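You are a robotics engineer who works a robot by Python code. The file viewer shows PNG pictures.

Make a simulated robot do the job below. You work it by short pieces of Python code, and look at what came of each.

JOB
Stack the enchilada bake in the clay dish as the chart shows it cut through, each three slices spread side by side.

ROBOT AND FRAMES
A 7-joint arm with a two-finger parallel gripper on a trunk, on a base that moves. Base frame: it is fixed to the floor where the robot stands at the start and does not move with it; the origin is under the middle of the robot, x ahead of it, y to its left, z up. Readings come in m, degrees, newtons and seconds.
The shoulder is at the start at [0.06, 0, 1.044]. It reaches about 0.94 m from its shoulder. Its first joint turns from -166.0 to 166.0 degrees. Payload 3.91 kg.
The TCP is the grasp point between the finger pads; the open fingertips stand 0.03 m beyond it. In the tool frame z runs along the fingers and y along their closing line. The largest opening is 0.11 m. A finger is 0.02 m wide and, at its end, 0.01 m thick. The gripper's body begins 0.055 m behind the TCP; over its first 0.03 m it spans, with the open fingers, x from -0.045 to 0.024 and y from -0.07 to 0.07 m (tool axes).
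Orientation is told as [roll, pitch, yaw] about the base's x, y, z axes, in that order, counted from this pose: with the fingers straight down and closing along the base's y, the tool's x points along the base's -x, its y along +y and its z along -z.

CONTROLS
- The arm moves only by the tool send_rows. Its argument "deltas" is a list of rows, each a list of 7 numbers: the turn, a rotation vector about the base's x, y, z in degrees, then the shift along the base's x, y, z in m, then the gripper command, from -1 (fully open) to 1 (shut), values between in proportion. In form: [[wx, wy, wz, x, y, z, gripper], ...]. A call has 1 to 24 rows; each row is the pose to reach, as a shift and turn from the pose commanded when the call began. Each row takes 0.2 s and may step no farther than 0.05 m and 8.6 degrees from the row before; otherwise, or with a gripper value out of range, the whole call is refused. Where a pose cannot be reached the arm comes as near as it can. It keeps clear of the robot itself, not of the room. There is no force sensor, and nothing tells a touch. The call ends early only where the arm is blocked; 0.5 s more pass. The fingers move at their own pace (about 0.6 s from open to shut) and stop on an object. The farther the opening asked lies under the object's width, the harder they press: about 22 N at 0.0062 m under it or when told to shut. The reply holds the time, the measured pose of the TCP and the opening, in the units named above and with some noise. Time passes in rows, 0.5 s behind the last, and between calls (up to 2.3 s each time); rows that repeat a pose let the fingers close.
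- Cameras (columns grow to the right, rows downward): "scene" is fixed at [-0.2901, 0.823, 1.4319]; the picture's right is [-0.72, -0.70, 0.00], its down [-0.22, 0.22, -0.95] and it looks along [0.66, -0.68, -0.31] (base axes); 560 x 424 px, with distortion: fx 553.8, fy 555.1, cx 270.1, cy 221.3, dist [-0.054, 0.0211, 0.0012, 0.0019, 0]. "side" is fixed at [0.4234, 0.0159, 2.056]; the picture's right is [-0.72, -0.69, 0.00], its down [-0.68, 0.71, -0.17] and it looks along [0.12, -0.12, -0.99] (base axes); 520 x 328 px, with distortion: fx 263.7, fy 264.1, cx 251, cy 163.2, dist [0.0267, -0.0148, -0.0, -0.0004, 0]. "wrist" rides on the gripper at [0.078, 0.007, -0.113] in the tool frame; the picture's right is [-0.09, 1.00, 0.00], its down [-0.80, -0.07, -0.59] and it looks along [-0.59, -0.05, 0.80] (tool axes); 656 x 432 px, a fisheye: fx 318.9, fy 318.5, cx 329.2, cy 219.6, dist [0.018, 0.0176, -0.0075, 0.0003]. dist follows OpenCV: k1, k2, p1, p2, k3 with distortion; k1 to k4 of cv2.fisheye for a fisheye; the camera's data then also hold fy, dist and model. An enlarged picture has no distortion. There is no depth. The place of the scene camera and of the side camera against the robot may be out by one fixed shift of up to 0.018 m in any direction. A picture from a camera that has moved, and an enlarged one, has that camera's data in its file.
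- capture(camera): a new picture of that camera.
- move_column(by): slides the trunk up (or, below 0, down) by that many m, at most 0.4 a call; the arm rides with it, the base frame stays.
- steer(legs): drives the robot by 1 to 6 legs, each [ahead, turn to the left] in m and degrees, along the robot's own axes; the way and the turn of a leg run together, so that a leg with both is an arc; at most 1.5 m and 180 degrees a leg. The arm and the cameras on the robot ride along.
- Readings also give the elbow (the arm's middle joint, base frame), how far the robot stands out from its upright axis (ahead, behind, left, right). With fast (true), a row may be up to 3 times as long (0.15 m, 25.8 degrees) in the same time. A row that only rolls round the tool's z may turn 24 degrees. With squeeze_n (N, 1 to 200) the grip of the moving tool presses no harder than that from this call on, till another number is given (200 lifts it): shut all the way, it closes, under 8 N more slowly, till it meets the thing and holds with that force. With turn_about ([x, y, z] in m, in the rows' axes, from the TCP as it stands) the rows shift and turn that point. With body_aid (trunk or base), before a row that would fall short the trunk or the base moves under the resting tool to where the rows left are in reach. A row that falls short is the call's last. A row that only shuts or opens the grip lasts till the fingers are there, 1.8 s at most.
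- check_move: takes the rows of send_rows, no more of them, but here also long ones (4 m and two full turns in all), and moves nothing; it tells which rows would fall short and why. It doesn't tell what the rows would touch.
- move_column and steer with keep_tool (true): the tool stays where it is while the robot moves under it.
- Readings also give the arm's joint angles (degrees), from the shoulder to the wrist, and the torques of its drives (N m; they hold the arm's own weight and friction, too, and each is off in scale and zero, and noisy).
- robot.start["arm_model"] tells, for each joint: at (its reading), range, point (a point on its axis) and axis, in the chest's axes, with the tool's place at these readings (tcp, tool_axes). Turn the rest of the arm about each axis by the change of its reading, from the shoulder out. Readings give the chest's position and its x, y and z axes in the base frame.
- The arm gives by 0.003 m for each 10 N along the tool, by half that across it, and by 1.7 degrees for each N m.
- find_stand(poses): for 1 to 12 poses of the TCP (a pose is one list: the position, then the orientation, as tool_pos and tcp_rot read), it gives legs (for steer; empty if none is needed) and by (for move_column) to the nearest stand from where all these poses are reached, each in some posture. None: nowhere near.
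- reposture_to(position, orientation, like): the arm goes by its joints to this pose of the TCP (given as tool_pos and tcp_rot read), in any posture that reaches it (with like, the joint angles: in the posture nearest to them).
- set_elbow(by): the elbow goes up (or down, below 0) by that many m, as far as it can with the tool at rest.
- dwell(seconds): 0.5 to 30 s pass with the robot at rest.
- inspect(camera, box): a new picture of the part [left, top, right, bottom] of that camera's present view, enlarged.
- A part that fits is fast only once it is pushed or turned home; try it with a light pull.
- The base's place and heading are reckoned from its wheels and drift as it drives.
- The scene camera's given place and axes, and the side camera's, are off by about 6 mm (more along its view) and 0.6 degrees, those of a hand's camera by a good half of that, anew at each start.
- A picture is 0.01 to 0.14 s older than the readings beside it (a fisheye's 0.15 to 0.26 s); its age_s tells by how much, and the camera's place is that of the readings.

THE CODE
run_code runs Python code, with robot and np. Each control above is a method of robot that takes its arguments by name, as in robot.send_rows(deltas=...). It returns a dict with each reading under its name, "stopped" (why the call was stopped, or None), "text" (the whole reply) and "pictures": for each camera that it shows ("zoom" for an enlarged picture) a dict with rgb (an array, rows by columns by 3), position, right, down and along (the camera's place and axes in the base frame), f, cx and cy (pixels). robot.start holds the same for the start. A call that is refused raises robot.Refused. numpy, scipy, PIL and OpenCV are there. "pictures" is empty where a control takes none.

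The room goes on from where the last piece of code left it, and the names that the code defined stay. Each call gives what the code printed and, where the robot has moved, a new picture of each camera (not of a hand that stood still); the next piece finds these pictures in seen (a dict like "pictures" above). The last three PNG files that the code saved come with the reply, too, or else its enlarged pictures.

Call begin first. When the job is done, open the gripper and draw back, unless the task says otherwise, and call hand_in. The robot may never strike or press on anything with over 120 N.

Request:
begin()

```text
The code runs in /workdir/runs/start0.
time_s: 0.0
tool_pos: [0.3043, -0.3433, 1.1495]
tcp_rot: [0.1, 0.0, 0.0]
grip_width: 0.11
joint angles: [29.5, 6.3, -27.3, 101.1, 3.0, 73.3, -57.6]
joint torques: [0.63, -10.19, -0.2, -8.29, -0.23, 0.06, 0.17]
elbow: [0.117, -0.0533, 1.4155]
trunk travel left (down, up): [-0.489, 0.121]
robot x, y, heading: [-0.0012, -0.0021, -0.1]
stands out: [0.358, 0.25, 0.258, 0.413]
chest position: [0.0, -0.001, 1.0442]
chest axes: [[1.0, 0.0, 0.0], [0.0, 1.0, 0.0], [0.0, 0.0, 1.0]]
at 0 s; pictures: scene, wrist, side
```

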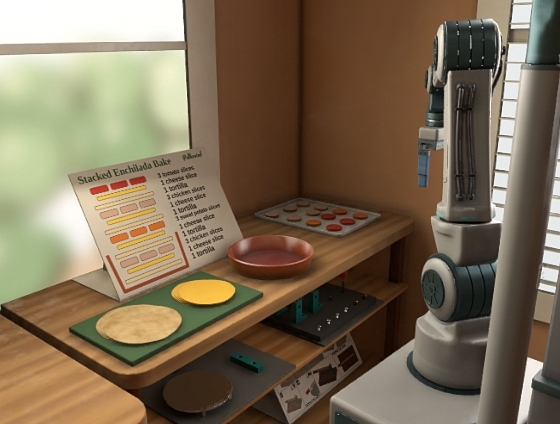

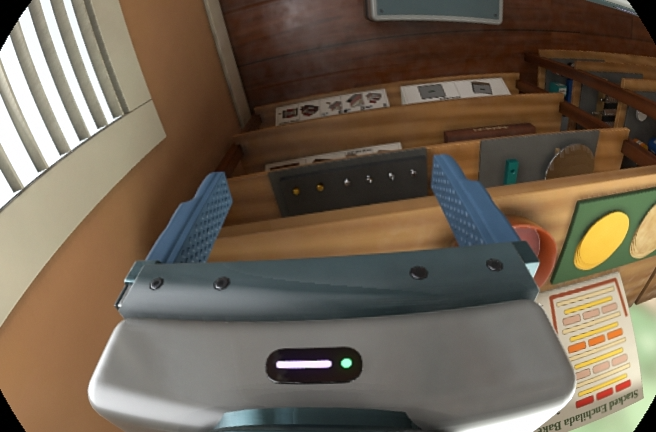

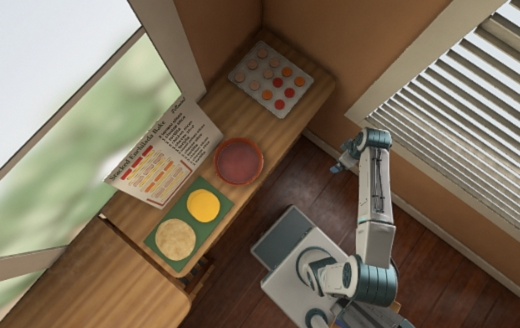

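```python
from PIL import Image
import cv2
print({k:v for k,v in robot.start.items() if k not in ('pictures','text')})
def save(p,name,s=1):
    im=Image.fromarray(p['rgb'])
    if s!=1: im=im.resize((int(im.width*s),int(im.height*s)),Image.LANCZOS)
    im.save(name)
def meta(p): return {k:v for k,v in p.items() if k!='rgb'}
for k,p in robot.start['pictures'].items(): print(k,meta(p))
z1=robot.inspect(camera='scene',box=[60,140,250,310])['pictures']['zoom']
z2=robot.inspect(camera='scene',box=[220,180,400,290])['pictures']['zoom']
z3=robot.inspect(camera='side',box=[210,30,330,130])['pictures']['zoom']
print(meta(z1),z1['rgb'].shape)
```

```text
{'stopped': None, 'time_s': 0.0, 'tool_pos': [0.3043, -0.3433, 1.1495], 'tcp_rot': [0.1, 0.0, 0.0], 'grip_width': 0.11, 'joint angles': [29.5, 6.3, -27.3, 101.1, 3.0, 73.3, -57.6], 'joint torques': [0.63, -10.19, -0.2, -8.29, -0.23, 0.06, 0.17], 'elbow': [0.117, -0.0533, 1.4155], 'trunk travel left (down, up)': [-0.489, 0.121], 'robot x, y, heading': [-0.0012, -0.0021, -0.1], 'stands out': [0.358, 0.25, 0.258, 0.413], 'chest position': [0.0, -0.001, 1.0442], 'chest axes': [[1.0, 0.0, 0.0], [0.0, 1.0, 0.0], [0.0, 0.0, 1.0]], 'arm_model': {'at': [29.54, 6.31, -27.32, 101.13, 3.03, 73.28, -57.59], 'range': [[-164.0, 164.0], [-84.0, 118.0], [-147.0, 147.0], [2.0, 147.0], [-164.0, 164.0], [-115.0, 115.0], [-172.0, 172.0]], 'point': [[0.06, 0.0, -0.1599], [0.06, 0.0, 0.0001], [0.0709, -0.0062, 0.1134], [0.1168, -0.0521, 0.3741], [0.1818, -0.1508, 0.378], [0.304, -0.3432, 0.3096], [0.304, -0.3432, 0.2396]], 'axis': [[0.0, 0.0, -1.0], [0.4931, 0.87, 0.0], [0.0956, -0.0542, 0.9939], [0.835, 0.548, -0.0504], [0.5133, -0.8086, -0.2876], [0.8443, 0.5359, 0.0001], [0.0002, 0.0, -1.0]], 'slides': [False, False, False, False, False, False, False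], 'tcp': [0.304, -0.3432, 0.1046], 'tool_axes': [[-1.0, 0.0, -0.0002], [0.0, 1.0, 0.0], [0.0002, 0.0, -1.0]]}}
scene {'position': array([-0.2901,  0.823 ,  1.4319]), 'right': array([-0.7155, -0.6986,  0.    ]), 'down': array([-0.2164,  0.2216, -0.9508]), 'along': array([ 0.6642, -0.6804, -0.3097]), 'f': 553.8, 'cx': 270.1, 'cy': 221.3, 'fy': 555.1, 'dist': array([-0.054 ,  0.0211,  0.0012,  0.0019,  0.    ]), 'model': 'radial', 'age_s': 0.064}
wrist {'position': array([ 0.2261, -0.3385,  1.2637]), 'right': array([8.780e-02, 9.961e-01, 1.000e-04]), 'down': array([ 0.8003, -0.0705,  0.5954]), 'along': array([ 0.5931, -0.0521, -0.8034]), 'f': 318.9, 'cx': 329.2, 'cy': 219.6, 'fy': 318.5, 'dist': array([ 0.018 ,  0.0176, -0.0075,  0.0003]), 'model': 'fisheye', 'age_s': 0.245}
side {'position': array([0.4234, 0.0159, 2.056 ]), 'right': array([-0.7191, -0.6949,  0.    ]), 'down': array([-0.6846,  0.7085, -0.1713]), 'along': array([ 0.119 , -0.1232, -0.9852]), 'f': 263.7, 'cx': 251.0, 'cy': 163.2, 'fy': 264.1, 'dist': array([ 0.0267, -0.0148, -0.    , -0.0004,  0.    ]), 'model': 'radial', 'age_s': 0.091}
{'position': array([-0.2901,  0.823 ,  1.4319]), 'right': array([-0.7155, -0.6986,  0.    ]), 'down': array([-0.2164,  0.2216, -0.9508]), 'along': array([ 0.6642, -0.6804, -0.3097]), 'f': 1358.2, 'cx': 565.1, 'cy': 201.1, 'age_s': 0.064} (420, 560, 3)
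at 0 s; pictures: 002_zoom.png, 003_zoom.png, 004_zoom.png
```

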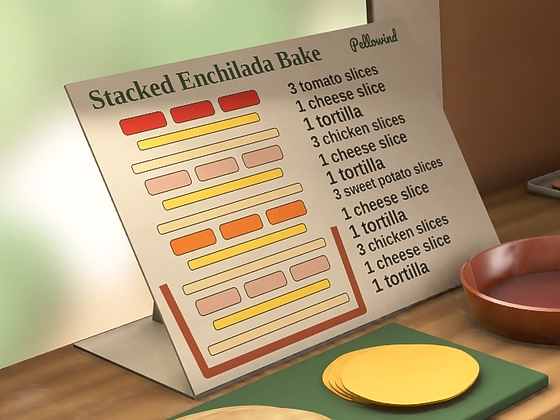

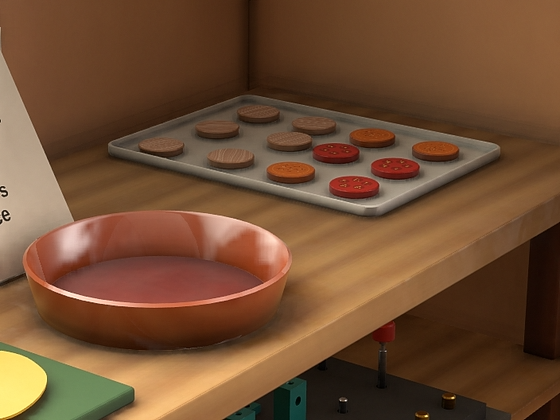

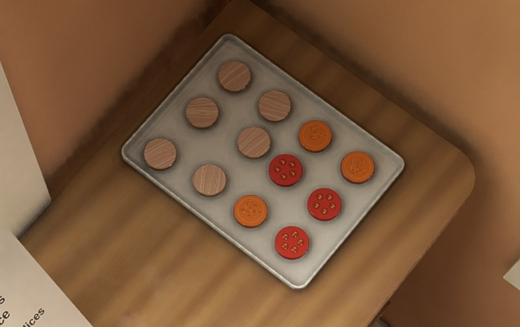

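```python
z4=robot.inspect(camera='scene',box=[60,260,270,380])['pictures']['zoom']
z5=robot.inspect(camera='side',box=[135,170,245,280])['pictures']['zoom']
z6=robot.inspect(camera='side',box=[190,120,290,200])['pictures']['zoom']
```

```text
at 0 s; pictures: 005_zoom.png, 006_zoom.png, 007_zoom.png
```

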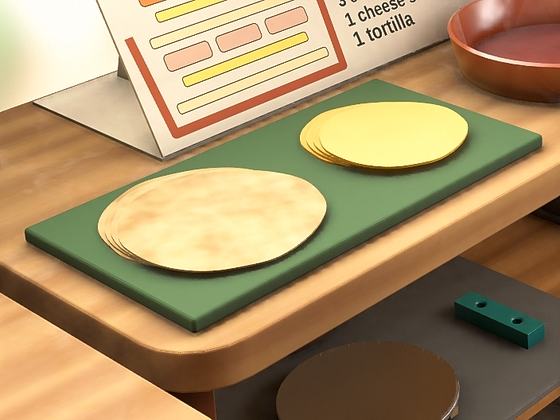

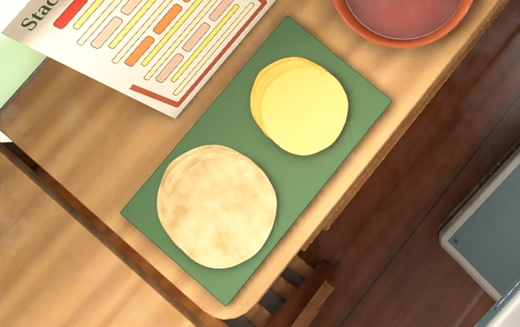

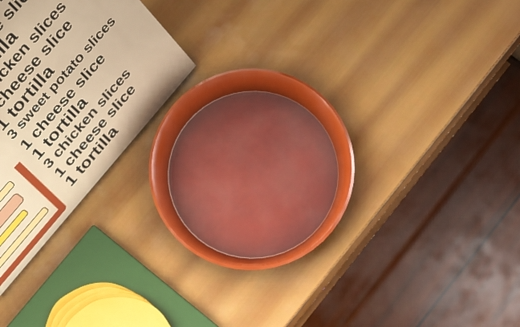

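```python
z7=robot.inspect(camera='scene',box=[90,290,190,360])['pictures']['zoom']
z8=robot.inspect(camera='scene',box=[160,260,250,325])['pictures']['zoom']
z9=robot.inspect(camera='scene',box=[220,220,320,290])['pictures']['zoom']
```

```text
at 0 s; pictures: 008_zoom.png, 009_zoom.png, 010_zoom.png
```

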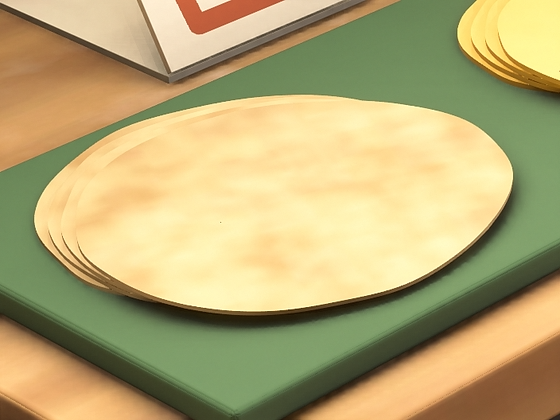

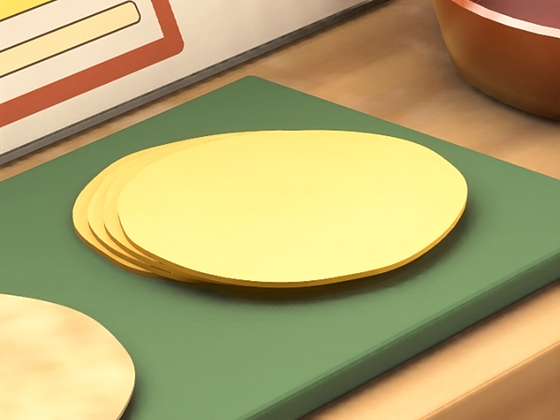

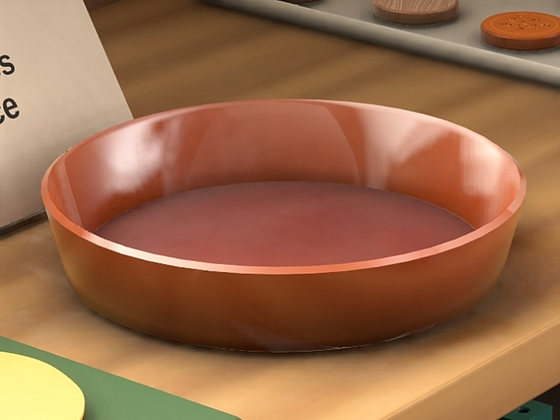

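```python
def ray(p,u,v):
    m=p.get('model')
    fy=p.get('fy',p['f'])
    K=np.array([[p['f'],0,p['cx']],[0,fy,p['cy']],[0,0,1.]])
    pt=np.array([[[u,v]]],float)
    if m=='fisheye':
        x,y=(u-p['cx'])/p['f'],(v-p['cy'])/fy
        td=np.hypot(x,y); k=p['dist']; t=td
        for i in range(20):
            t=td/(1+k[0]*t**2+k[1]*t**4+k[2]*t**6+k[3]*t**8)
        s=np.sin(t)/max(td,1e-9)
        d=np.array([x*s,y*s,np.cos(t)])
    elif m=='radial':
        x,y=cv2.undistortPoints(pt,K,np.array(p['dist']))[0,0]; d=np.array([x,y,1])
    else:
        d=np.array([(u-p['cx'])/p['f'],(v-p['cy'])/fy,1])
    d=d[0]*np.array(p['right'])+d[1]*np.array(p['down'])+d[2]*np.array(p['along'])
    return np.array(p['position']),d/np.linalg.norm(d)
def proj(p,X):
    X=np.atleast_2d(np.array(X,float))-p['position']
    c=np.stack([X@p['right'],X@p['down'],X@p['along']],1)
    m=p.get('model'); fy=p.get('fy',p['f'])
    if m=='fisheye':
        r=np.hypot(c[:,0],c[:,1]); t=np.arctan2(r,c[:,2]); k=p['dist']
        td=t*(1+k[0]*t**2+k[1]*t**4+k[2]*t**6+k[3]*t**8)
        x=c[:,0]*td/np.maximum(r,1e-9); y=c[:,1]*td/np.maximum(r,1e-9)
    else:
        x=c[:,0]/c[:,2]; y=c[:,1]/c[:,2]
        if m=='radial':
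            k1,k2,p1,p2,k3=p['dist']; r2=x*x+y*y; g=1+k1*r2+k2*r2**2+k3*r2**3
            x,y=x*g+2*p1*x*y+p2*(r2+2*x*x), y*g+p1*(r2+2*y*y)+2*p2*x*y
    return np.stack([x*p['f']+p['cx'],y*fy+p['cy']],1)
def onz(p,u,v,z):
    o,d=ray(p,u,v); return o+d*(z-o[2])/d[2]
def tri(*obs):
    A=np.zeros((3,3));b=np.zeros(3);R=[]
    for p,u,v in obs:
        o,d=ray(p,u,v);M=np.eye(3)-np.outer(d,d);A+=M;b+=M@o;R.append((o,M))
    X=np.linalg.solve(A,b)
    return X,[round(float(np.linalg.norm(M@(X-o))),4) for o,M in R]
np.set_printoptions(precision=4,suppress=True)
print('board corners')
print(tri((z4,25,232),(z5,121,213)))
print(tri((z4,194,321),(z5,227,304)))
print(tri((z4,541,136),(z5,391,101)))
print(tri((z4,375,80),(z5,288,15)))
print('slices')
sl=[((161,146),(160,153)),((217,128),(202,112)),((258,113),(234,75)),((230,156),(210,179)),((289,139),(253,142)),((313,124),(274,105)),((291,170),(251,210)),((336,151),(285,169)),((372,135),(315,135)),((354,184),(292,242)),((395,166),(324,204)),((435,148),(357,166))]
for a,b in sl: print(tri((z2,*a),(z3,*b)))
print('dish',tri((z9,284,183),(z6,253,169)))
print('tort',tri((z7,295,205),(z5,220,210)),'cheese',tri((z8,293,206),(z5,305,111)))
```

```text
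board corners
(array([0.6526, 0.421 , 0.9073]), [0.0036, 0.0036])
(array([0.4579, 0.4009, 0.9095]), [0.0028, 0.0028])
(array([0.49  , 0.049 , 0.9108]), [0.0017, 0.0017])
(array([0.6865, 0.0656, 0.9074]), [0.0013, 0.0013])
slices
(array([ 0.8837, -0.3856,  0.9063]), [0.0012, 0.0012])
(array([ 0.8847, -0.4722,  0.9067]), [0.001, 0.001])
(array([ 0.8918, -0.5463,  0.9064]), [0.0011, 0.0011])
(array([ 0.8051, -0.4051,  0.9085]), [0.0004, 0.0004])
(array([ 0.7992, -0.4884,  0.9093]), [0.0013, 0.0013])
(array([ 0.8177, -0.5509,  0.9083]), [0.0007, 0.0007])
(array([ 0.7312, -0.4115,  0.9091]), [0.0007, 0.0007])
(array([ 0.7385, -0.4899,  0.9093]), [0.0012, 0.0012])
(array([ 0.7433, -0.5564,  0.9107]), [0.0006, 0.0006])
(array([ 0.6572, -0.4161,  0.911 ]), [0.0007, 0.0007])
(array([ 0.6632, -0.4885,  0.9107]), [0.0008, 0.0008])
(array([ 0.6683, -0.5625,  0.9115]), [0.0007, 0.0007])
dish (array([ 0.6024, -0.0922,  0.9407]), [0.0007, 0.0007])
tort (array([0.5537, 0.3188, 0.9148]), [0.005, 0.005]) cheese (array([0.5671, 0.143 , 0.919 ]), [0.0024, 0.0024])
at 0 s; pictures: none, as the robot has not moved
```

```python
from scipy.spatial.transform import Rotation as Rot
R0=np.diag([-1.,1,-1])
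def RR(rpy): return Rot.from_euler('xyz',rpy,degrees=True).as_matrix()@R0
def rpy_of(R): return Rot.from_matrix(R@R0.T).as_euler('xyz',degrees=True)
S={'p':np.array(robot.start['tool_pos']),'R':RR([0,0,0]),'g':-1.0,'last':robot.start}
def gw(w): return float(np.clip(1-2*w/0.11,-1,1))
def rep(r):
    print('t',r['time_s'],'pos',r['tool_pos'],'rot',r['tcp_rot'],'w',r['grip_width'],'q',r['joint angles'],'STOP:' if r['stopped'] else '',r['stopped'] or '')
def sync(r):
    S['last']=r; S['p']=np.array(r['tool_pos']); S['R']=RR(r['tcp_rot'])
def mkrows(wps,step=0.04,astep=7.0):
    # wps: list of (pos,R,g)
    p,R,g=S['p'],S['R'],S['g']; out=[]
    for w in wps:
        P,Q,G=w[:3]; P=p if P is None else np.array(P,float); Q=R if Q is None else Q; G=g if G is None else G
        st=w[3] if len(w)>3 else step
        rv=Rot.from_matrix(Q@R.T).as_rotvec()
        n=max(1,int(np.ceil(np.linalg.norm(P-p)/st-1e-9)),int(np.ceil(np.degrees(np.linalg.norm(rv))/astep)))
        for i in range(1,n+1):
            t=i/n; out.append((p+(P-p)*t,Rot.from_rotvec(rv*t).as_matrix()@R,g+(G-g)*t))
        p,R,g=P,Q,G
    return out
def torows(ab):
    return [[*map(float,np.degrees(Rot.from_matrix(Q@S['R'].T).as_rotvec())),*map(float,P-S['p']),float(G)] for P,Q,G in ab]
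def path(wps,step=0.04,astep=7.0,quiet=False,**kw):
    ab=mkrows(wps,step,astep)
    while ab:
        ch,ab=ab[:24],ab[24:]
        r=robot.send_rows(deltas=torows(ch),**kw)
        S['last']=r
        S['p'],S['R'],S['g']=ch[-1]
        if r['stopped']:
            rep(r); print(r['text']); sync(r); raise RuntimeError('stopped')
    if not quiet: rep(r)
    return r
def go(P=None,rpy=None,g=None,**kw):
    return path([(P,None if rpy is None else RR(rpy),g)],**kw)
def chk(P,rpy):
    r=robot.check_move(deltas=torows([(np.array(P,float),RR(rpy),S['g'])])); print(r['text'])
chk([0.5,0.2,1.12],[0,0,0])
r=go([0.45,-0.1,1.15],[0,0,0])
r=go([0.52,0.2,1.10],[0,0,0])
print(r['text'])
```

```text
every row is in reach
t 2.2 pos [0.4485, -0.099, 1.1496] rot [0.1, 0.0, 0.0] w 0.11 q [7.1, 2.7, -7.5, 104.7, 0.3, 72.6, -14.7]  
t 4.3 pos [0.5173, 0.2, 1.1021] rot [0.0, 0.0, 0.0] w 0.11 q [-17.3, 19.0, 8.2, 91.4, -2.9, 70.0, 26.1]  
time_s: 4.3
tool_pos: [0.5173, 0.2, 1.1021]
tcp_rot: [0.0, 0.0, 0.0]
grip_width: 0.11
joint angles: [-17.3, 19.0, 8.2, 91.4, -2.9, 70.0, 26.1]
joint torques: [0.52, -15.41, 1.03, -7.84, -0.1, -0.04, 0.15]
elbow: [0.214, 0.0526, 1.3907]
joints allow a turn about the tool's z of: [160.0, -250.0]
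trunk travel left (down, up): [-0.489, 0.121]
robot x, y, heading: [-0.0012, -0.0021, -0.1]
stands out: [0.569, 0.25, 0.27, 0.258]
chest position: [-0.0002, -0.0012, 1.0442]
chest axes: [[1.0, 0.0001, 0.0002], [-0.0001, 1.0, 0.0002], [-0.0002, -0.0002, 1.0]]
at 4 s; pictures: scene, wrist, side
```

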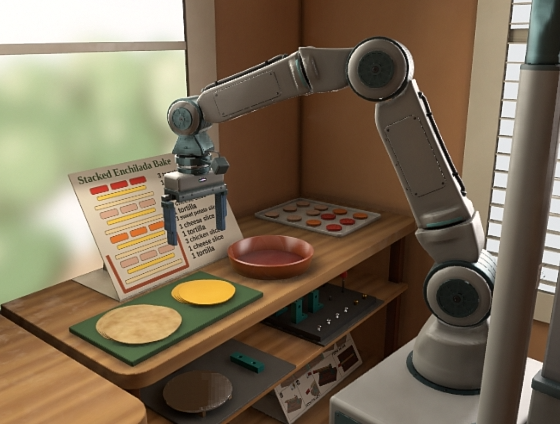

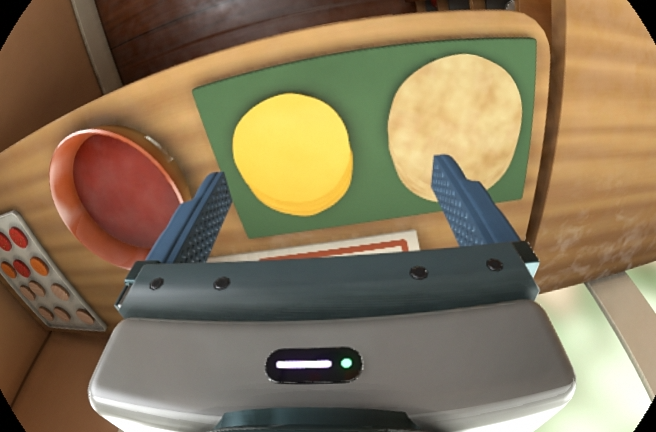

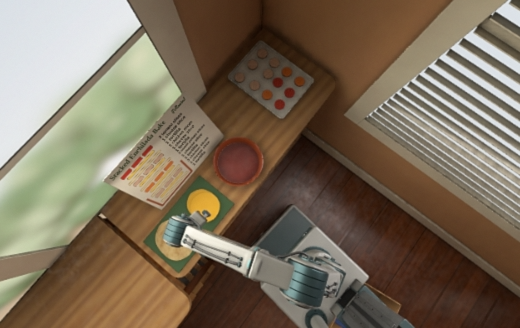

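```python
r=robot.dwell(seconds=0.5); rep(r)
def zoom(cam,box): return robot.inspect(camera=cam,box=[int(b) for b in box])['pictures']['zoom']
wA=robot.capture(camera='wrist')['pictures']['wrist']
a1=zoom('wrist',[180,40,400,250]); a2=zoom('wrist',[350,20,560,220]); a3=zoom('scene',[150,165,250,255])
print(meta(a1),a1['rgb'].shape,meta(a2))
```

```text
t 4.8 pos [0.5174, 0.1999, 1.1019] rot [0.1, 0.0, 0.0] w 0.11 q [-17.2, 18.9, 8.2, 91.5, -2.8, 69.8, 26.0]  
{'position': array([0.4393, 0.2064, 1.2149]), 'right': array([ 0.0887,  0.996 , -0.0006]), 'down': array([ 0.8006, -0.0709,  0.595 ]), 'along': array([ 0.5926, -0.0533, -0.8037]), 'f': 805.4, 'cx': 453.6, 'cy': 560.0, 'age_s': 0.224} (656, 656, 3) {'position': array([0.4393, 0.2064, 1.2149]), 'right': array([ 0.0887,  0.996 , -0.0006]), 'down': array([ 0.8006, -0.0709,  0.595 ]), 'along': array([ 0.5926, -0.0533, -0.8037]), 'f': 684.5, 'cx': -44.8, 'cy': 630.6, 'age_s': 0.224}
at 5 s; pictures: scene, wrist, side, 017_zoom.png, 018_zoom.png, 019_zoom.png
```

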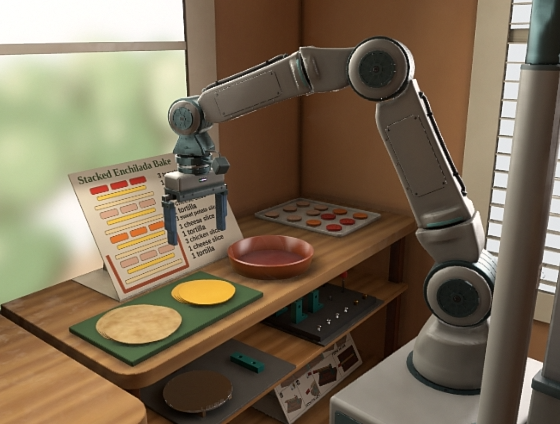

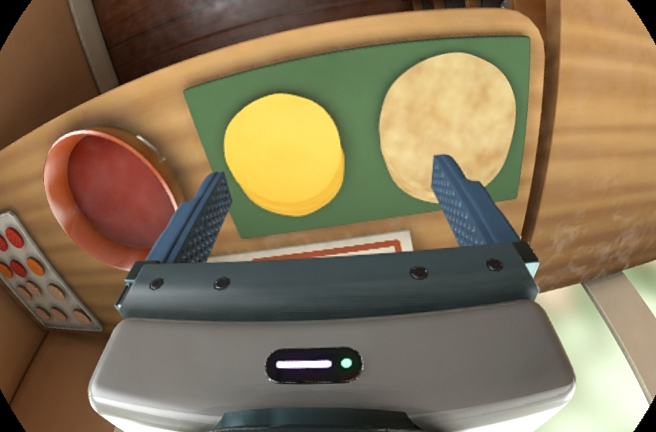

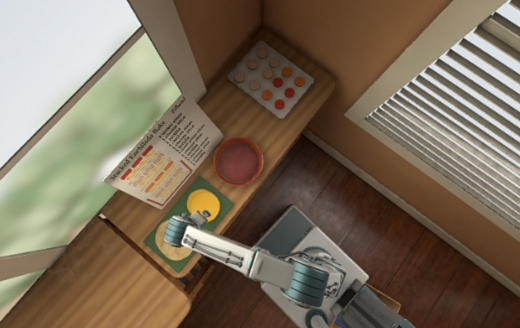

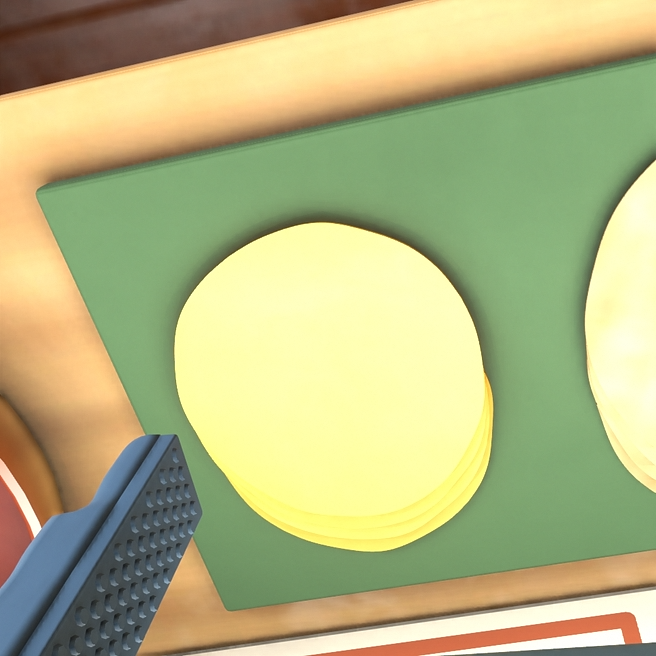

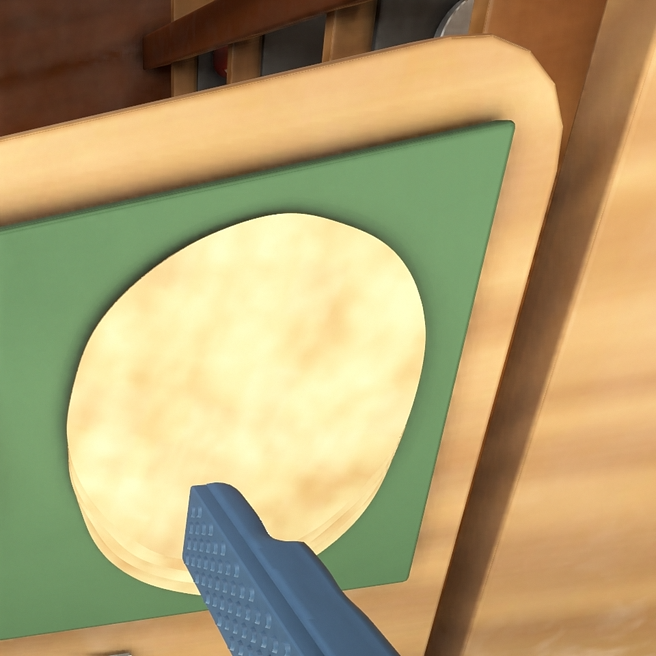

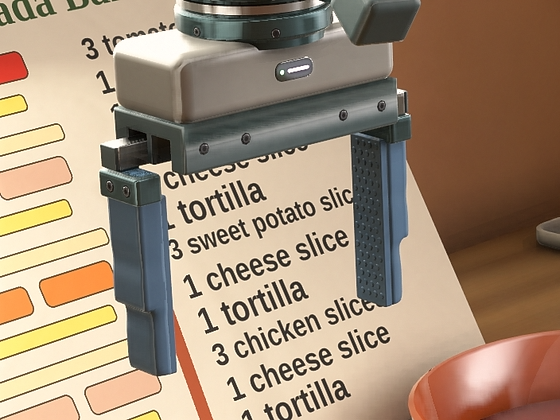

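```python
VIEWS=[]
def snap(tag=''):
    r=robot.dwell(seconds=0.5); S['last']=r
    p=robot.capture(camera='wrist')['pictures']['wrist']; VIEWS.append((tag,p,r)); return p
def zat(cam,X,half,p=None):
    if p is None: p=robot.capture(camera=cam)['pictures'][cam]
    u,v=proj(p,X)[0]
    H,W=p['rgb'].shape[:2]
    hx,hy=(half,half*H/W) if cam!='wrist' else (half,half)
    u=np.clip(u,hx,W-hx); v=np.clip(v,hy,H-hy)
    return zoom(cam,[u-hx,v-hy,u+hx,v+hy])
chk([0.42,0.3,0.99],[0,-45,0])
go([0.42,0.3,1.10],[0,-45,0])
go([0.42,0.3,0.97],[0,-45,0])
wB=snap('B')
b1=zat('wrist',[0.52,0.315,0.915],90,wB); b2=zat('wrist',[0.54,0.14,0.915],70,wB)
```

```text
every row is in reach
t 6.8 pos [0.4214, 0.3005, 1.0985] rot [0.0, -44.9, -0.1] w 0.11 q [-42.9, 4.3, 11.7, 122.0, -61.1, 42.1, 97.8]  
t 8.1 pos [0.4194, 0.3002, 0.9667] rot [0.0, -44.9, -0.2] w 0.11 q [-46.1, 18.8, 9.4, 130.4, -89.7, 38.1, 133.3]
at 9 s; pictures: scene, wrist, side, 026_zoom.png, 027_zoom.png
```

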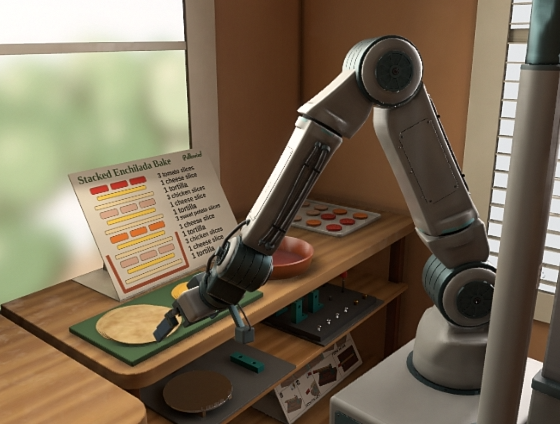

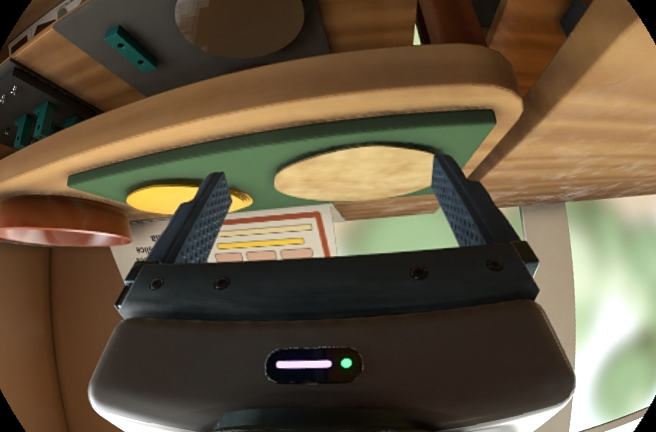

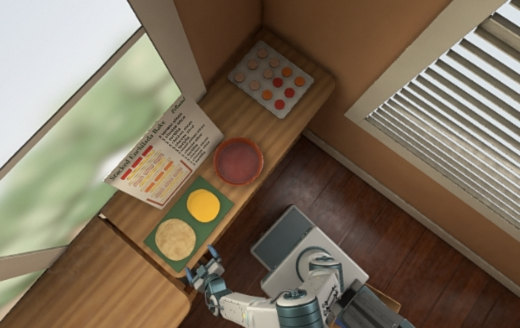

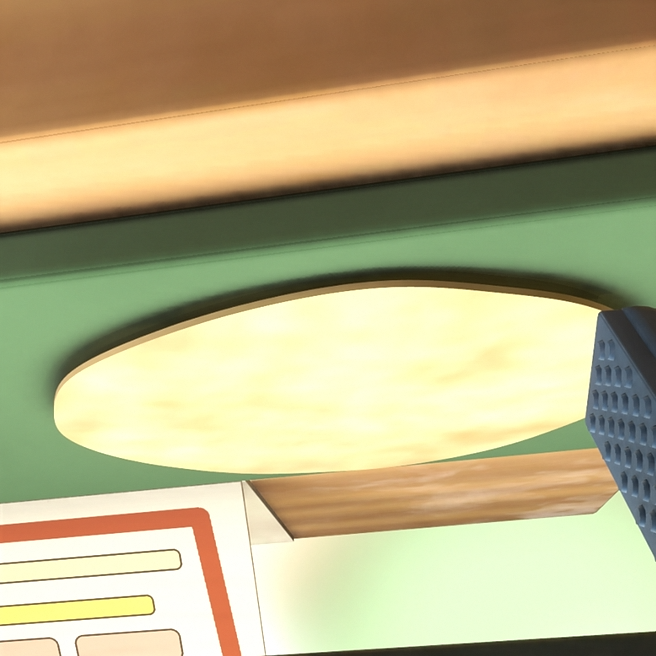

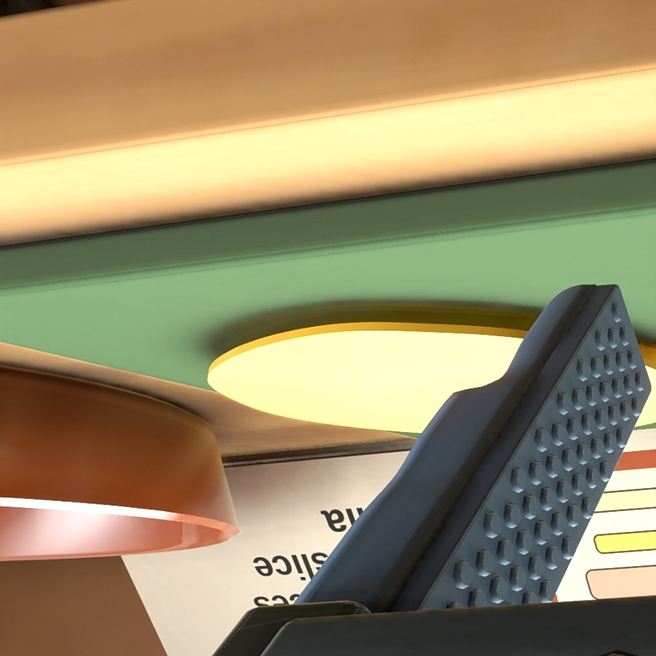

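```python
print(S['last']['text'])
def show(ps,name='v.png',flip=True):
    ims=[np.ascontiguousarray(p['rgb'][::-1,::-1] if flip else p['rgb']) for p in ps]
    Image.fromarray(np.concatenate(ims,1)).save(name)
chk([0.42,0.24,0.965],[0,-70,0])
go([0.42,0.24,0.965],[0,-70,0])
wC=snap('C'); rep(S['last'])
c1=zat('wrist',[0.50,0.315,0.912],95,wC); c2=zat('wrist',[0.53,0.14,0.912],75,wC)
show([c1,c2])
```

```text
time_s: 8.6
tool_pos: [0.4193, 0.3003, 0.9662]
tcp_rot: [-0.1, -44.8, -0.1]
grip_width: 0.11
joint angles: [-46.1, 18.8, 9.5, 130.5, -89.7, 38.0, 133.2]
joint torques: [0.5, -13.42, 0.76, -6.2, -0.49, 0.5, 0.14]
elbow: [0.1657, 0.1171, 1.3961]
trunk travel left (down, up): [-0.489, 0.121]
robot x, y, heading: [-0.0012, -0.0021, -0.1]
stands out: [0.447, 0.25, 0.371, 0.258]
chest position: [0.0, -0.0008, 1.0442]
chest axes: [[1.0, 0.0, -0.0001], [0.0, 1.0, -0.0002], [0.0001, 0.0002, 1.0]]
every row is in reach
t 9.8 pos [0.4202, 0.24, 0.9634] rot [1.1, -69.8, -1.0] w 0.11 q [-49.3, 25.4, 6.3, 144.9, -121.6, 66.7, 170.0]  
t 10.3 pos [0.4203, 0.2405, 0.9632] rot [1.0, -69.9, -0.8] w 0.11 q [-49.3, 25.4, 6.3, 144.8, -121.5, 66.7, 169.9]
at 10 s; pictures: scene, wrist, side, v.png
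```

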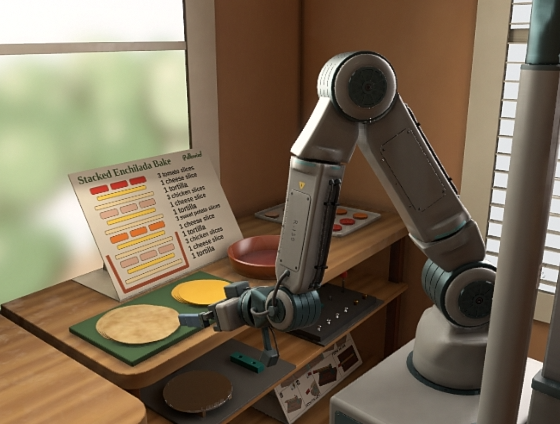

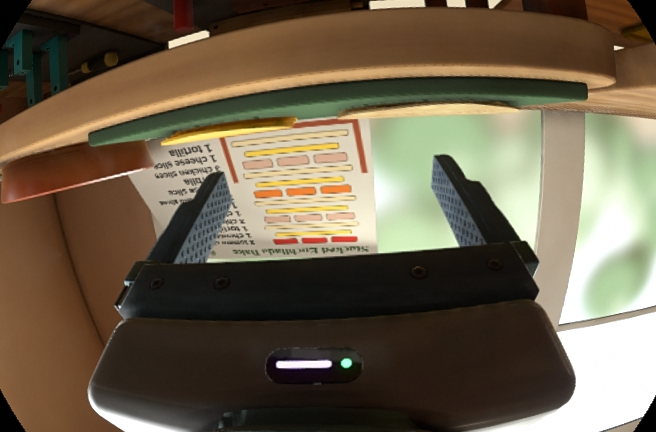

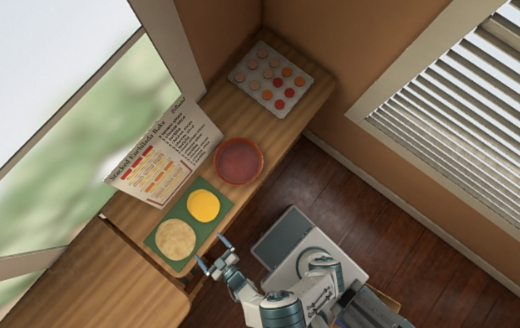

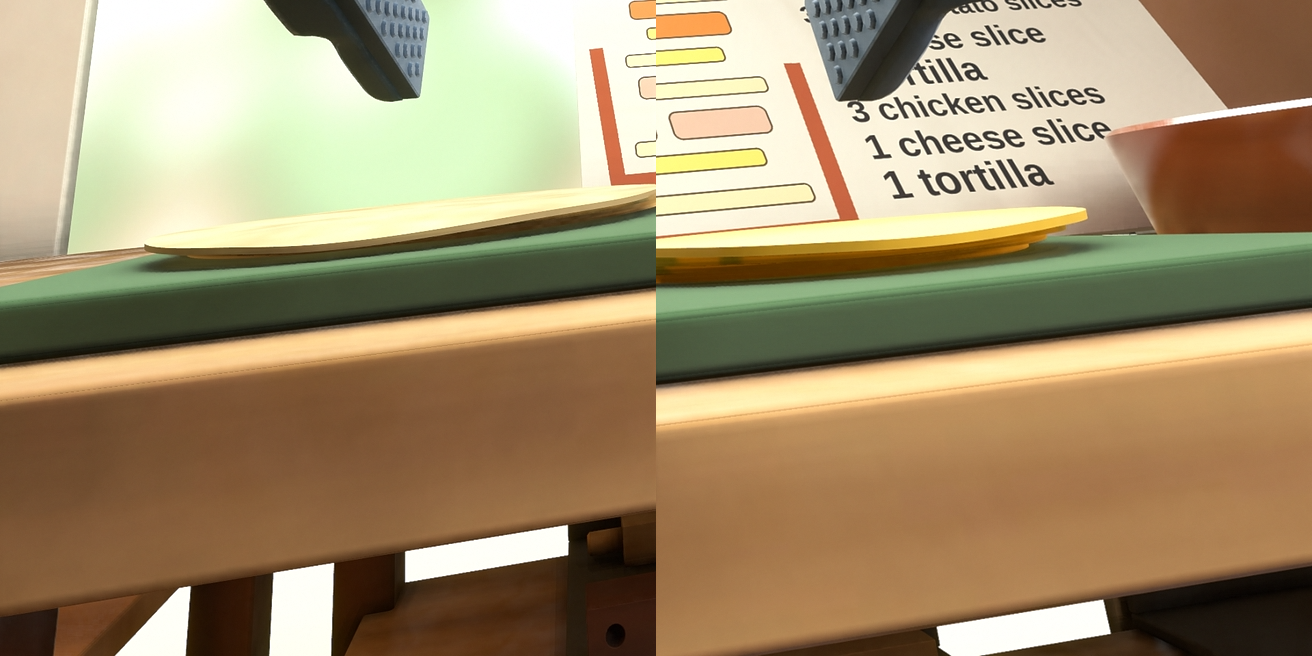

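```python
CAL=[]
def calview(tag):
    p=snap(tag)
    z=[zoom('wrist',b) for b in ([110,0,370,260],[300,0,560,260])]
    CAL.append((tag,p,z,S['last'])); rep(S['last'])
calview('C')
go([0.42,0.25,1.0],[0,-45,0],quiet=True); calview('D')
go([0.50,0.25,1.03],[0,-20,0],quiet=True); calview('E')
go([0.56,0.25,1.04],[0,-10,40],quiet=True); calview('F')
go([0.56,0.2,1.04],[0,-10,-45],quiet=True); calview('G')
go([0.56,0.22,1.04],[0,0,-85],quiet=True); calview('H')
go([0.53,0.0,1.08],[0,-15,0],quiet=True); calview('I')
Image.fromarray(np.concatenate([np.concatenate([c[1]['rgb'] for c in CAL[1:4]],1),np.concatenate([c[1]['rgb'] for c in CAL[4:7]],1)],0)).save('v.png')
```

```text
t 10.8 pos [0.4203, 0.2405, 0.9633] rot [1.0, -69.9, -0.8] w 0.11 q [-49.3, 25.4, 6.3, 144.8, -121.4, 66.7, 169.8]  
t 12.5 pos [0.4203, 0.2509, 0.9992] rot [0.4, -45.1, -0.3] w 0.11 q [-43.3, 9.8, 6.4, 136.1, -88.9, 33.5, 127.9]  
t 14.2 pos [0.5006, 0.2504, 1.0283] rot [0.1, -20.0, 0.0] w 0.11 q [-21.8, 16.6, 14.5, 110.2, -24.7, 39.6, 52.3]  
t 16.3 pos [0.5611, 0.2491, 1.0399] rot [0.2, -10.0, 39.9] w 0.11 q [-5.2, 27.7, 28.1, 92.4, -13.4, 53.5, -3.4]  
t 19.8 pos [0.5605, 0.2, 1.0404] rot [0.0, -10.1, -44.9] w 0.11 q [-22.4, 25.6, 4.1, 92.0, -13.1, 59.8, 77.2]  
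t 21.9 pos [0.56, 0.2202, 1.0406] rot [0.0, 0.0, -85.2] w 0.11 q [-24.5, 28.3, -0.9, 87.1, 0.4, 64.5, 108.7]  
t 25.4 pos [0.5305, 0.001, 1.0812] rot [0.0, -14.8, -0.1] w 0.11 q [4.5, 8.5, 5.3, 110.4, -1.3, 46.4, 1.5]
at 25 s; pictures: scene, wrist, side, v.png
```

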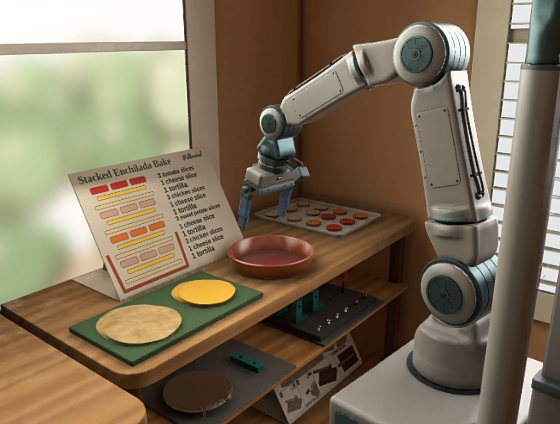

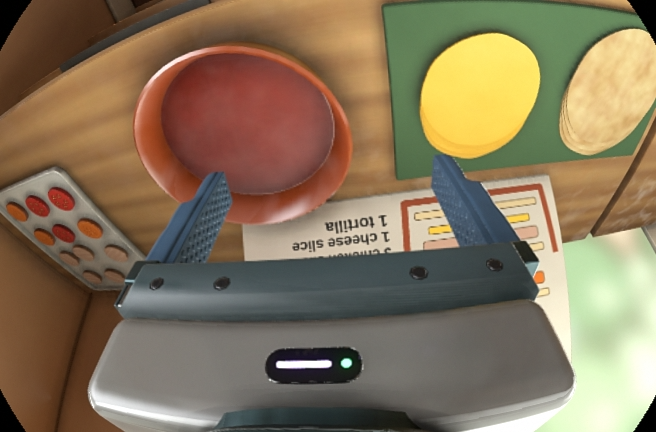

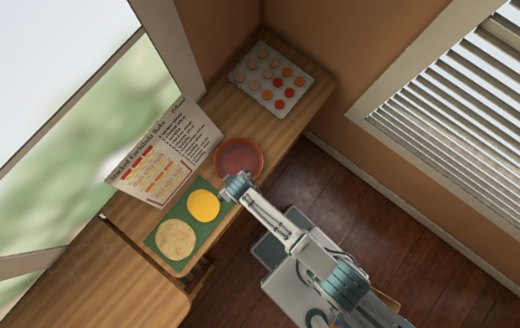

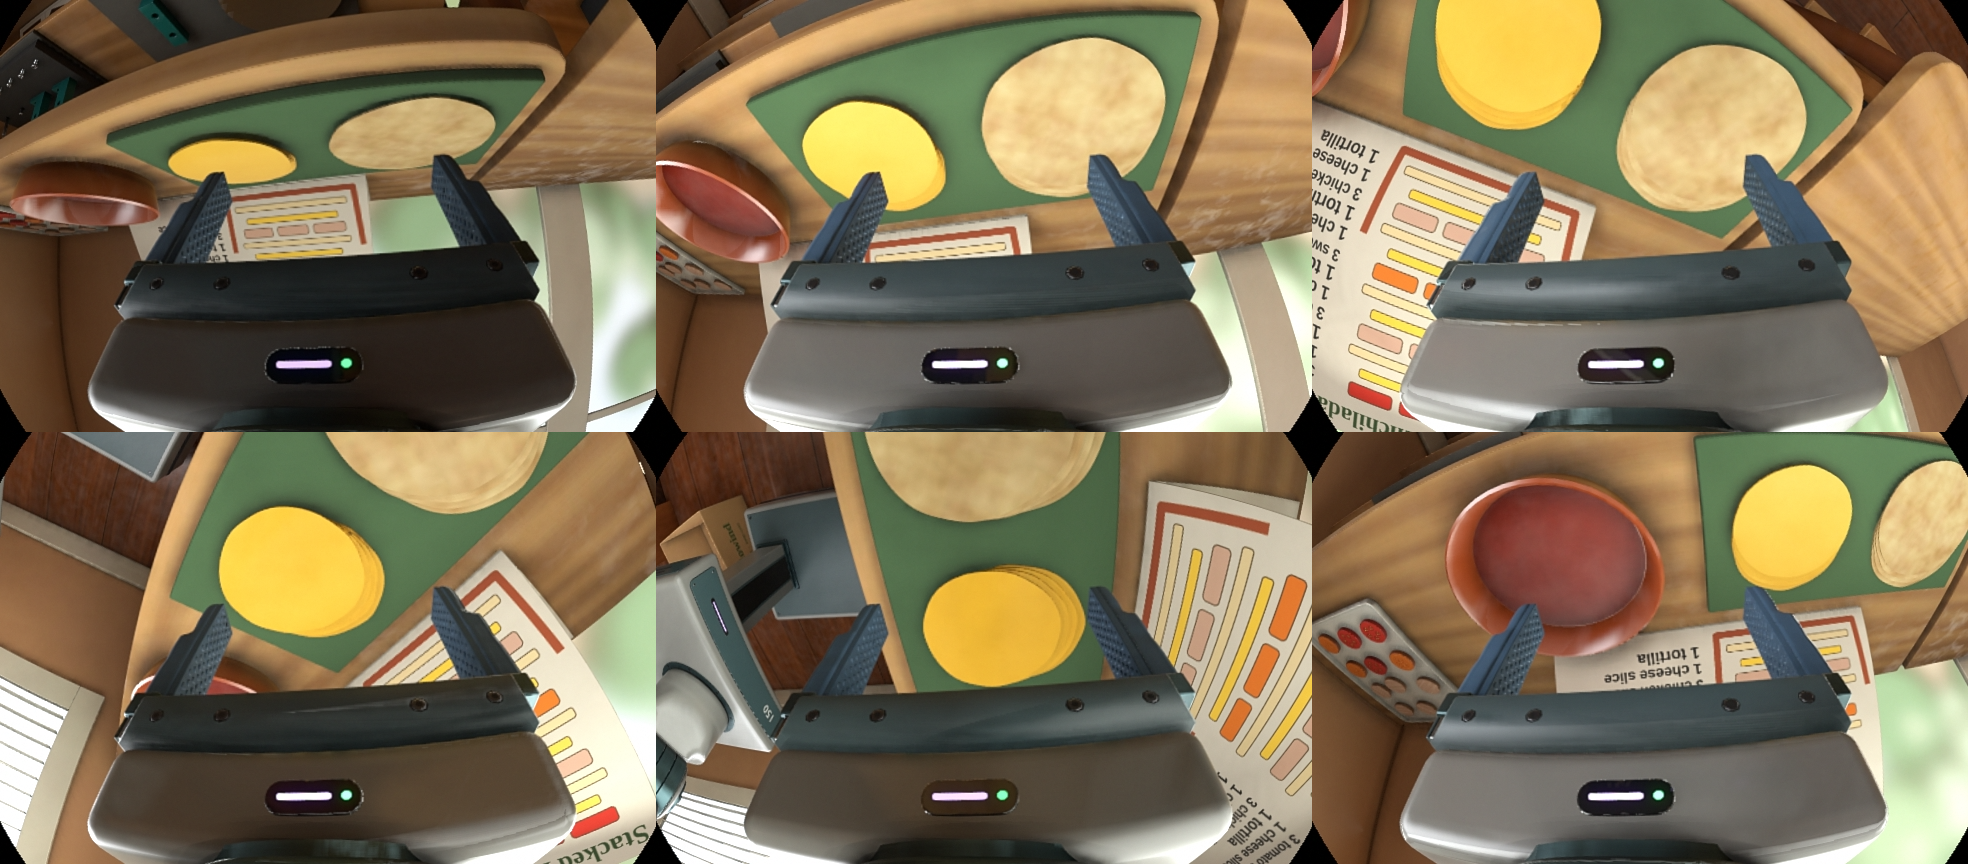

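```python
from scipy.optimize import least_squares
from scipy import ndimage as ndi
def rays_cam(p,uv):
    uv=np.array(uv,float); m=p.get('model'); fy=p.get('fy',p['f'])
    x=(uv[:,0]-p['cx'])/p['f']; y=(uv[:,1]-p['cy'])/fy
    if m=='fisheye':
        td=np.hypot(x,y); k=p['dist']; t=td.copy()
        for i in range(20): t=td/(1+k[0]*t**2+k[1]*t**4+k[2]*t**6+k[3]*t**8)
        s=np.sin(t)/np.maximum(td,1e-9); d=np.stack([x*s,y*s,np.cos(t)],1)
    elif m=='radial':
        K=np.array([[p['f'],0,p['cx']],[0,fy,p['cy']],[0,0,1.]])
        q=cv2.undistortPoints(uv[:,None,:],K,np.array(p['dist']))[:,0]; d=np.c_[q,np.ones(len(q))]
    else: d=np.stack([x,y,np.ones_like(x)],1)
    return d/np.linalg.norm(d,axis=1)[:,None]
def camR(p): return np.stack([p['right'],p['down'],p['along']],1)
from skimage import measure
```

```text
Traceback (most recent call last):
  File "code10", line 17, in <module>
    from skimage import measure
ModuleNotFoundError: No module named 'skimage'
at 25 s; pictures: none, as the robot has not moved
```

```python
def green_pts(p,n=250):
    im=cv2.GaussianBlur(p['rgb'].astype(np.float32),(0,0),0.8)
    R_,G_,B_=im[...,0],im[...,1],im[...,2]
    s=(G_-R_)/(G_+R_+8)
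    m=((s>0.03)&(G_>B_*1.1)).astype(np.uint8)
    m=cv2.morphologyEx(m,cv2.MORPH_OPEN,np.ones((3,3)))
    cs,_=cv2.findContours(m,cv2.RETR_EXTERNAL,cv2.CHAIN_APPROX_NONE)
    cs=[c[:,0] for c in cs if len(c)>60]
    if not cs: return np.zeros((0,2))
    c=np.concatenate(cs).astype(float); H,W=m.shape
    c=c[(c[:,0]>6)&(c[:,0]<W-7)&(c[:,1]>6)&(c[:,1]<H-7)]
    gm=cv2.GaussianBlur(m.astype(np.float32),(0,0),2); gy,gx=np.gradient(gm)
    nn=-np.stack([gx[c[:,1].astype(int),c[:,0].astype(int)],gy[c[:,1].astype(int),c[:,0].astype(int)]],1); nn/=np.linalg.norm(nn,axis=1)[:,None]+1e-9
    ts=np.linspace(-3,4,29)
    P=c[:,None,:]+ts[None,:,None]*nn[:,None,:]
    prof=ndi.map_coordinates(R_,[P[...,1],P[...,0]],order=1)
    ok=(prof[:,-1]-prof[:,0]>35)&(ndi.map_coordinates(s,[P[:,-1,1],P[:,-1,0]],order=1)<-0.08)
    g=np.clip(np.diff(prof,axis=1),0,None)**2; tt=(g*(ts[1:]+ts[:-1])/2).sum(1)/(g.sum(1)+1e-9)
    q=(c+tt[:,None]*nn)[ok]
    return q[::max(1,len(q)//n)]
def boxd(o,d,B):
    cx,cy,yaw,hx,hy,zt,th=B; r=0.002
    E=Rot.from_euler('z',yaw).as_matrix(); c=np.array([cx,cy,zt-th/2]); h=np.array([hx,hy,th/2])-r
    o=(o-c)@E; d=d@E; out=[]
    for i in range(3):
        n=np.cross(d,np.eye(3)[i]); n/=np.linalg.norm(n,axis=1)[:,None]
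        out.append(np.abs(n@o)-np.abs(n)@h)
    return np.max(out,0)-r
B0=np.array([0.572,0.234,0.09,0.098,0.177,0.909,0.012])
obs=[]
wp=[wA,a1,a2,wB,b1,b2,c1,c2]+[q for c in CAL for q in [c[1]]+c[2]]
for p in wp:
    q=green_pts(p)
    if len(q)<5: continue
    dc=rays_cam(p,q); e=boxd(p['position'],dc@camR(p).T,B0)
    k=np.abs(e)<0.015
    obs.append((p,dc[k]))
def res(x):
    B=x[:7]; dR=Rot.from_rotvec(x[7:10]).as_matrix(); dt=x[10:13]; out=[]
    for p,dc in obs:
        C=camR(p); out.append(boxd(p['position']+C@dt,dc@(C@dR).T,B))
    return np.r_[np.concatenate(out)*1000,x[7:10]/0.006,x[10:13]/0.003]
sol=least_squares(res,np.r_[B0,np.zeros(6)],loss='cauchy',f_scale=1.0,x_scale=0.001)
sol=least_squares(res,sol.x,loss='cauchy',f_scale=0.5,x_scale=0.001)
print(sol.x[:7],np.degrees(sol.x[7:10]),sol.x[10:]); e=res(sol.x); print(np.percentile(np.abs(e),[50,75,90]))
i=0
for p,dc in obs:
    print(len(dc),np.round(np.percentile(e[i:i+len(dc)],[10,50,90]),2),end=' | '); i+=len(dc)
```

```text
[0.5673 0.2382 0.0955 0.0998 0.1794 0.9117 0.0111] [ 0.4578 -0.3381 -0.1205] [ 0.0011  0.0014 -0.0048]
[0.2645 0.6575 1.1236]
264 [-0.59  0.07  0.49] | 251 [0.09 0.16 0.24] | 370 [-0.05  0.14  0.26] | 273 [-0.88 -0.77  0.36] | 138 [1.02 1.05 1.06] | 202 [1.04 1.08 1.14] | 148 [-0.2  -0.05  0.16] | 17 [-1.16 -0.28 -0.21] | 319 [-1.3   0.39  0.7 ] | 51 [-6.54 -1.28 -0.47] | 211 [-0.26  0.08  0.17] | 223 [-1.9  -0.28  0.09] | 250 [-0.56 -0.05  0.09] | 285 [-1.19 -0.63 -0.22] | 288 [-0.92 -0.3   1.12] | 278 [-0.86 -0.22  0.23] | 365 [0.19 1.48 1.53] | 160 [-1.08 -0.38  0.28] | 256 [-0.26 -0.14 -0.09] | 249 [-0.49 -0.2   0.17] | 284 [-0.67 -0.33  0.41] | 239 [-0.31 -0.24  0.03] | 243 [-8.04  0.14  0.18] | 149 [-0.29  0.3   0.42] | 318 [-0.01  0.05  0.1 ] | 247 [-0.03  0.03  0.07] | 227 [-0.64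 -0.06  0.9 ] | 241 [0.02 0.5  0.61] |
at 25 s; pictures: none, as the robot has not moved
```

```python
MR=Rot.from_rotvec(sol.x[7:10]).as_matrix(); MT=sol.x[10:13].copy(); BOARD=sol.x[:7].copy()
def fixw(p):
    if p.get('fixed'): return p
    q=dict(p); C=camR(p); q['position']=p['position']+C@MT; C2=C@MR
    q['right'],q['down'],q['along']=C2[:,0],C2[:,1],C2[:,2]; q['fixed']=True; return q
pa=np.array([0.5174, 0.1999, 1.1019]); Ra=RR([0.1,0,0])
for p in (a1,a2):
    for sx in (1,-1):
        for sy in (1,-1):
            X=pa+Ra@np.array([sx*0.01,sy*0.055,0.03]); print(sx,sy,proj(p,X)[0].round(1),proj(fixw(p),X)[0].round(1))
def fitcirc(P):
    A=np.c_[2*P[:,:2],np.ones(len(P))]; b=(P[:,:2]**2).sum(1); s=np.linalg.lstsq(A,b,rcond=None)[0]
    return s[:2],np.sqrt(s[2]+s[0]**2+s[1]**2)
def ortho(p,c,half,z,n=600,wrist=True):
    # top-down view: up=+x, left=+y
    if wrist: p=fixw(p)
    t=np.linspace(half,-half,n); X,Y=np.meshgrid(c[0]+t,c[1]+t,indexing='ij')
    uv=proj(p,np.stack([X.ravel(),Y.ravel(),np.full(n*n,z)],1)).reshape(n,n,2).astype(np.float32)
    im=cv2.remap(p['rgb'],uv[...,0],uv[...,1],cv2.INTER_CUBIC); im=np.ascontiguousarray(im)
    for v in np.arange(np.ceil((c[0]-half)/0.02)*0.02,c[0]+half,0.02):
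        r_=int(round((c[0]+half-v)/(2*half)*(n-1))); ov=im.copy(); cv2.line(ov,(0,r_),(n,r_),(0,0,255),1); im=cv2.addWeighted(ov,0.3,im,0.7,0); cv2.putText(im,'%.2f'%v,(2,r_-2),0,0.4,(0,255,255),1)
    for v in np.arange(np.ceil((c[1]-half)/0.02)*0.02,c[1]+half,0.02):
        r_=int(round((c[1]+half-v)/(2*half)*(n-1))); ov=im.copy(); cv2.line(ov,(r_,0),(r_,n),(0,0,255),1); im=cv2.addWeighted(ov,0.3,im,0.7,0); cv2.putText(im,'%.2f'%v,(r_+2,n-4),0,0.4,(0,255,255),1)
    return im
def saveims(ims,name='v.png'):
    h=max(i.shape[0] for i in ims)
    Image.fromarray(np.concatenate([np.pad(i,((0,h-i.shape[0]),(0,0),(0,0))) for i in ims],1)).save(name)
saveims([ortho(a2,[0.555,0.32],0.1,0.92),ortho(a1,[0.57,0.15],0.1,0.922),ortho(CAL[6][2][0],[0.60,-0.09],0.12,0.942)])
```

```text
1 1 [741.1 380.8] [731.8 385.9]
1 -1 [174.  426.7] [182.7 429.8]
-1 1 [729.1 472.2] [721.2 474.7]
-1 -1 [201.8 511.6] [209.1 512.3]
1 1 [199.6 478.3] [191.7 482.7]
1 -1 [-282.4  517.3] [-275.   519.9]
-1 1 [189.3 555.9] [182.6 558.1]
-1 -1 [-258.8  589.4] [-252.6  590.1]
at 25 s; pictures: v.png
```

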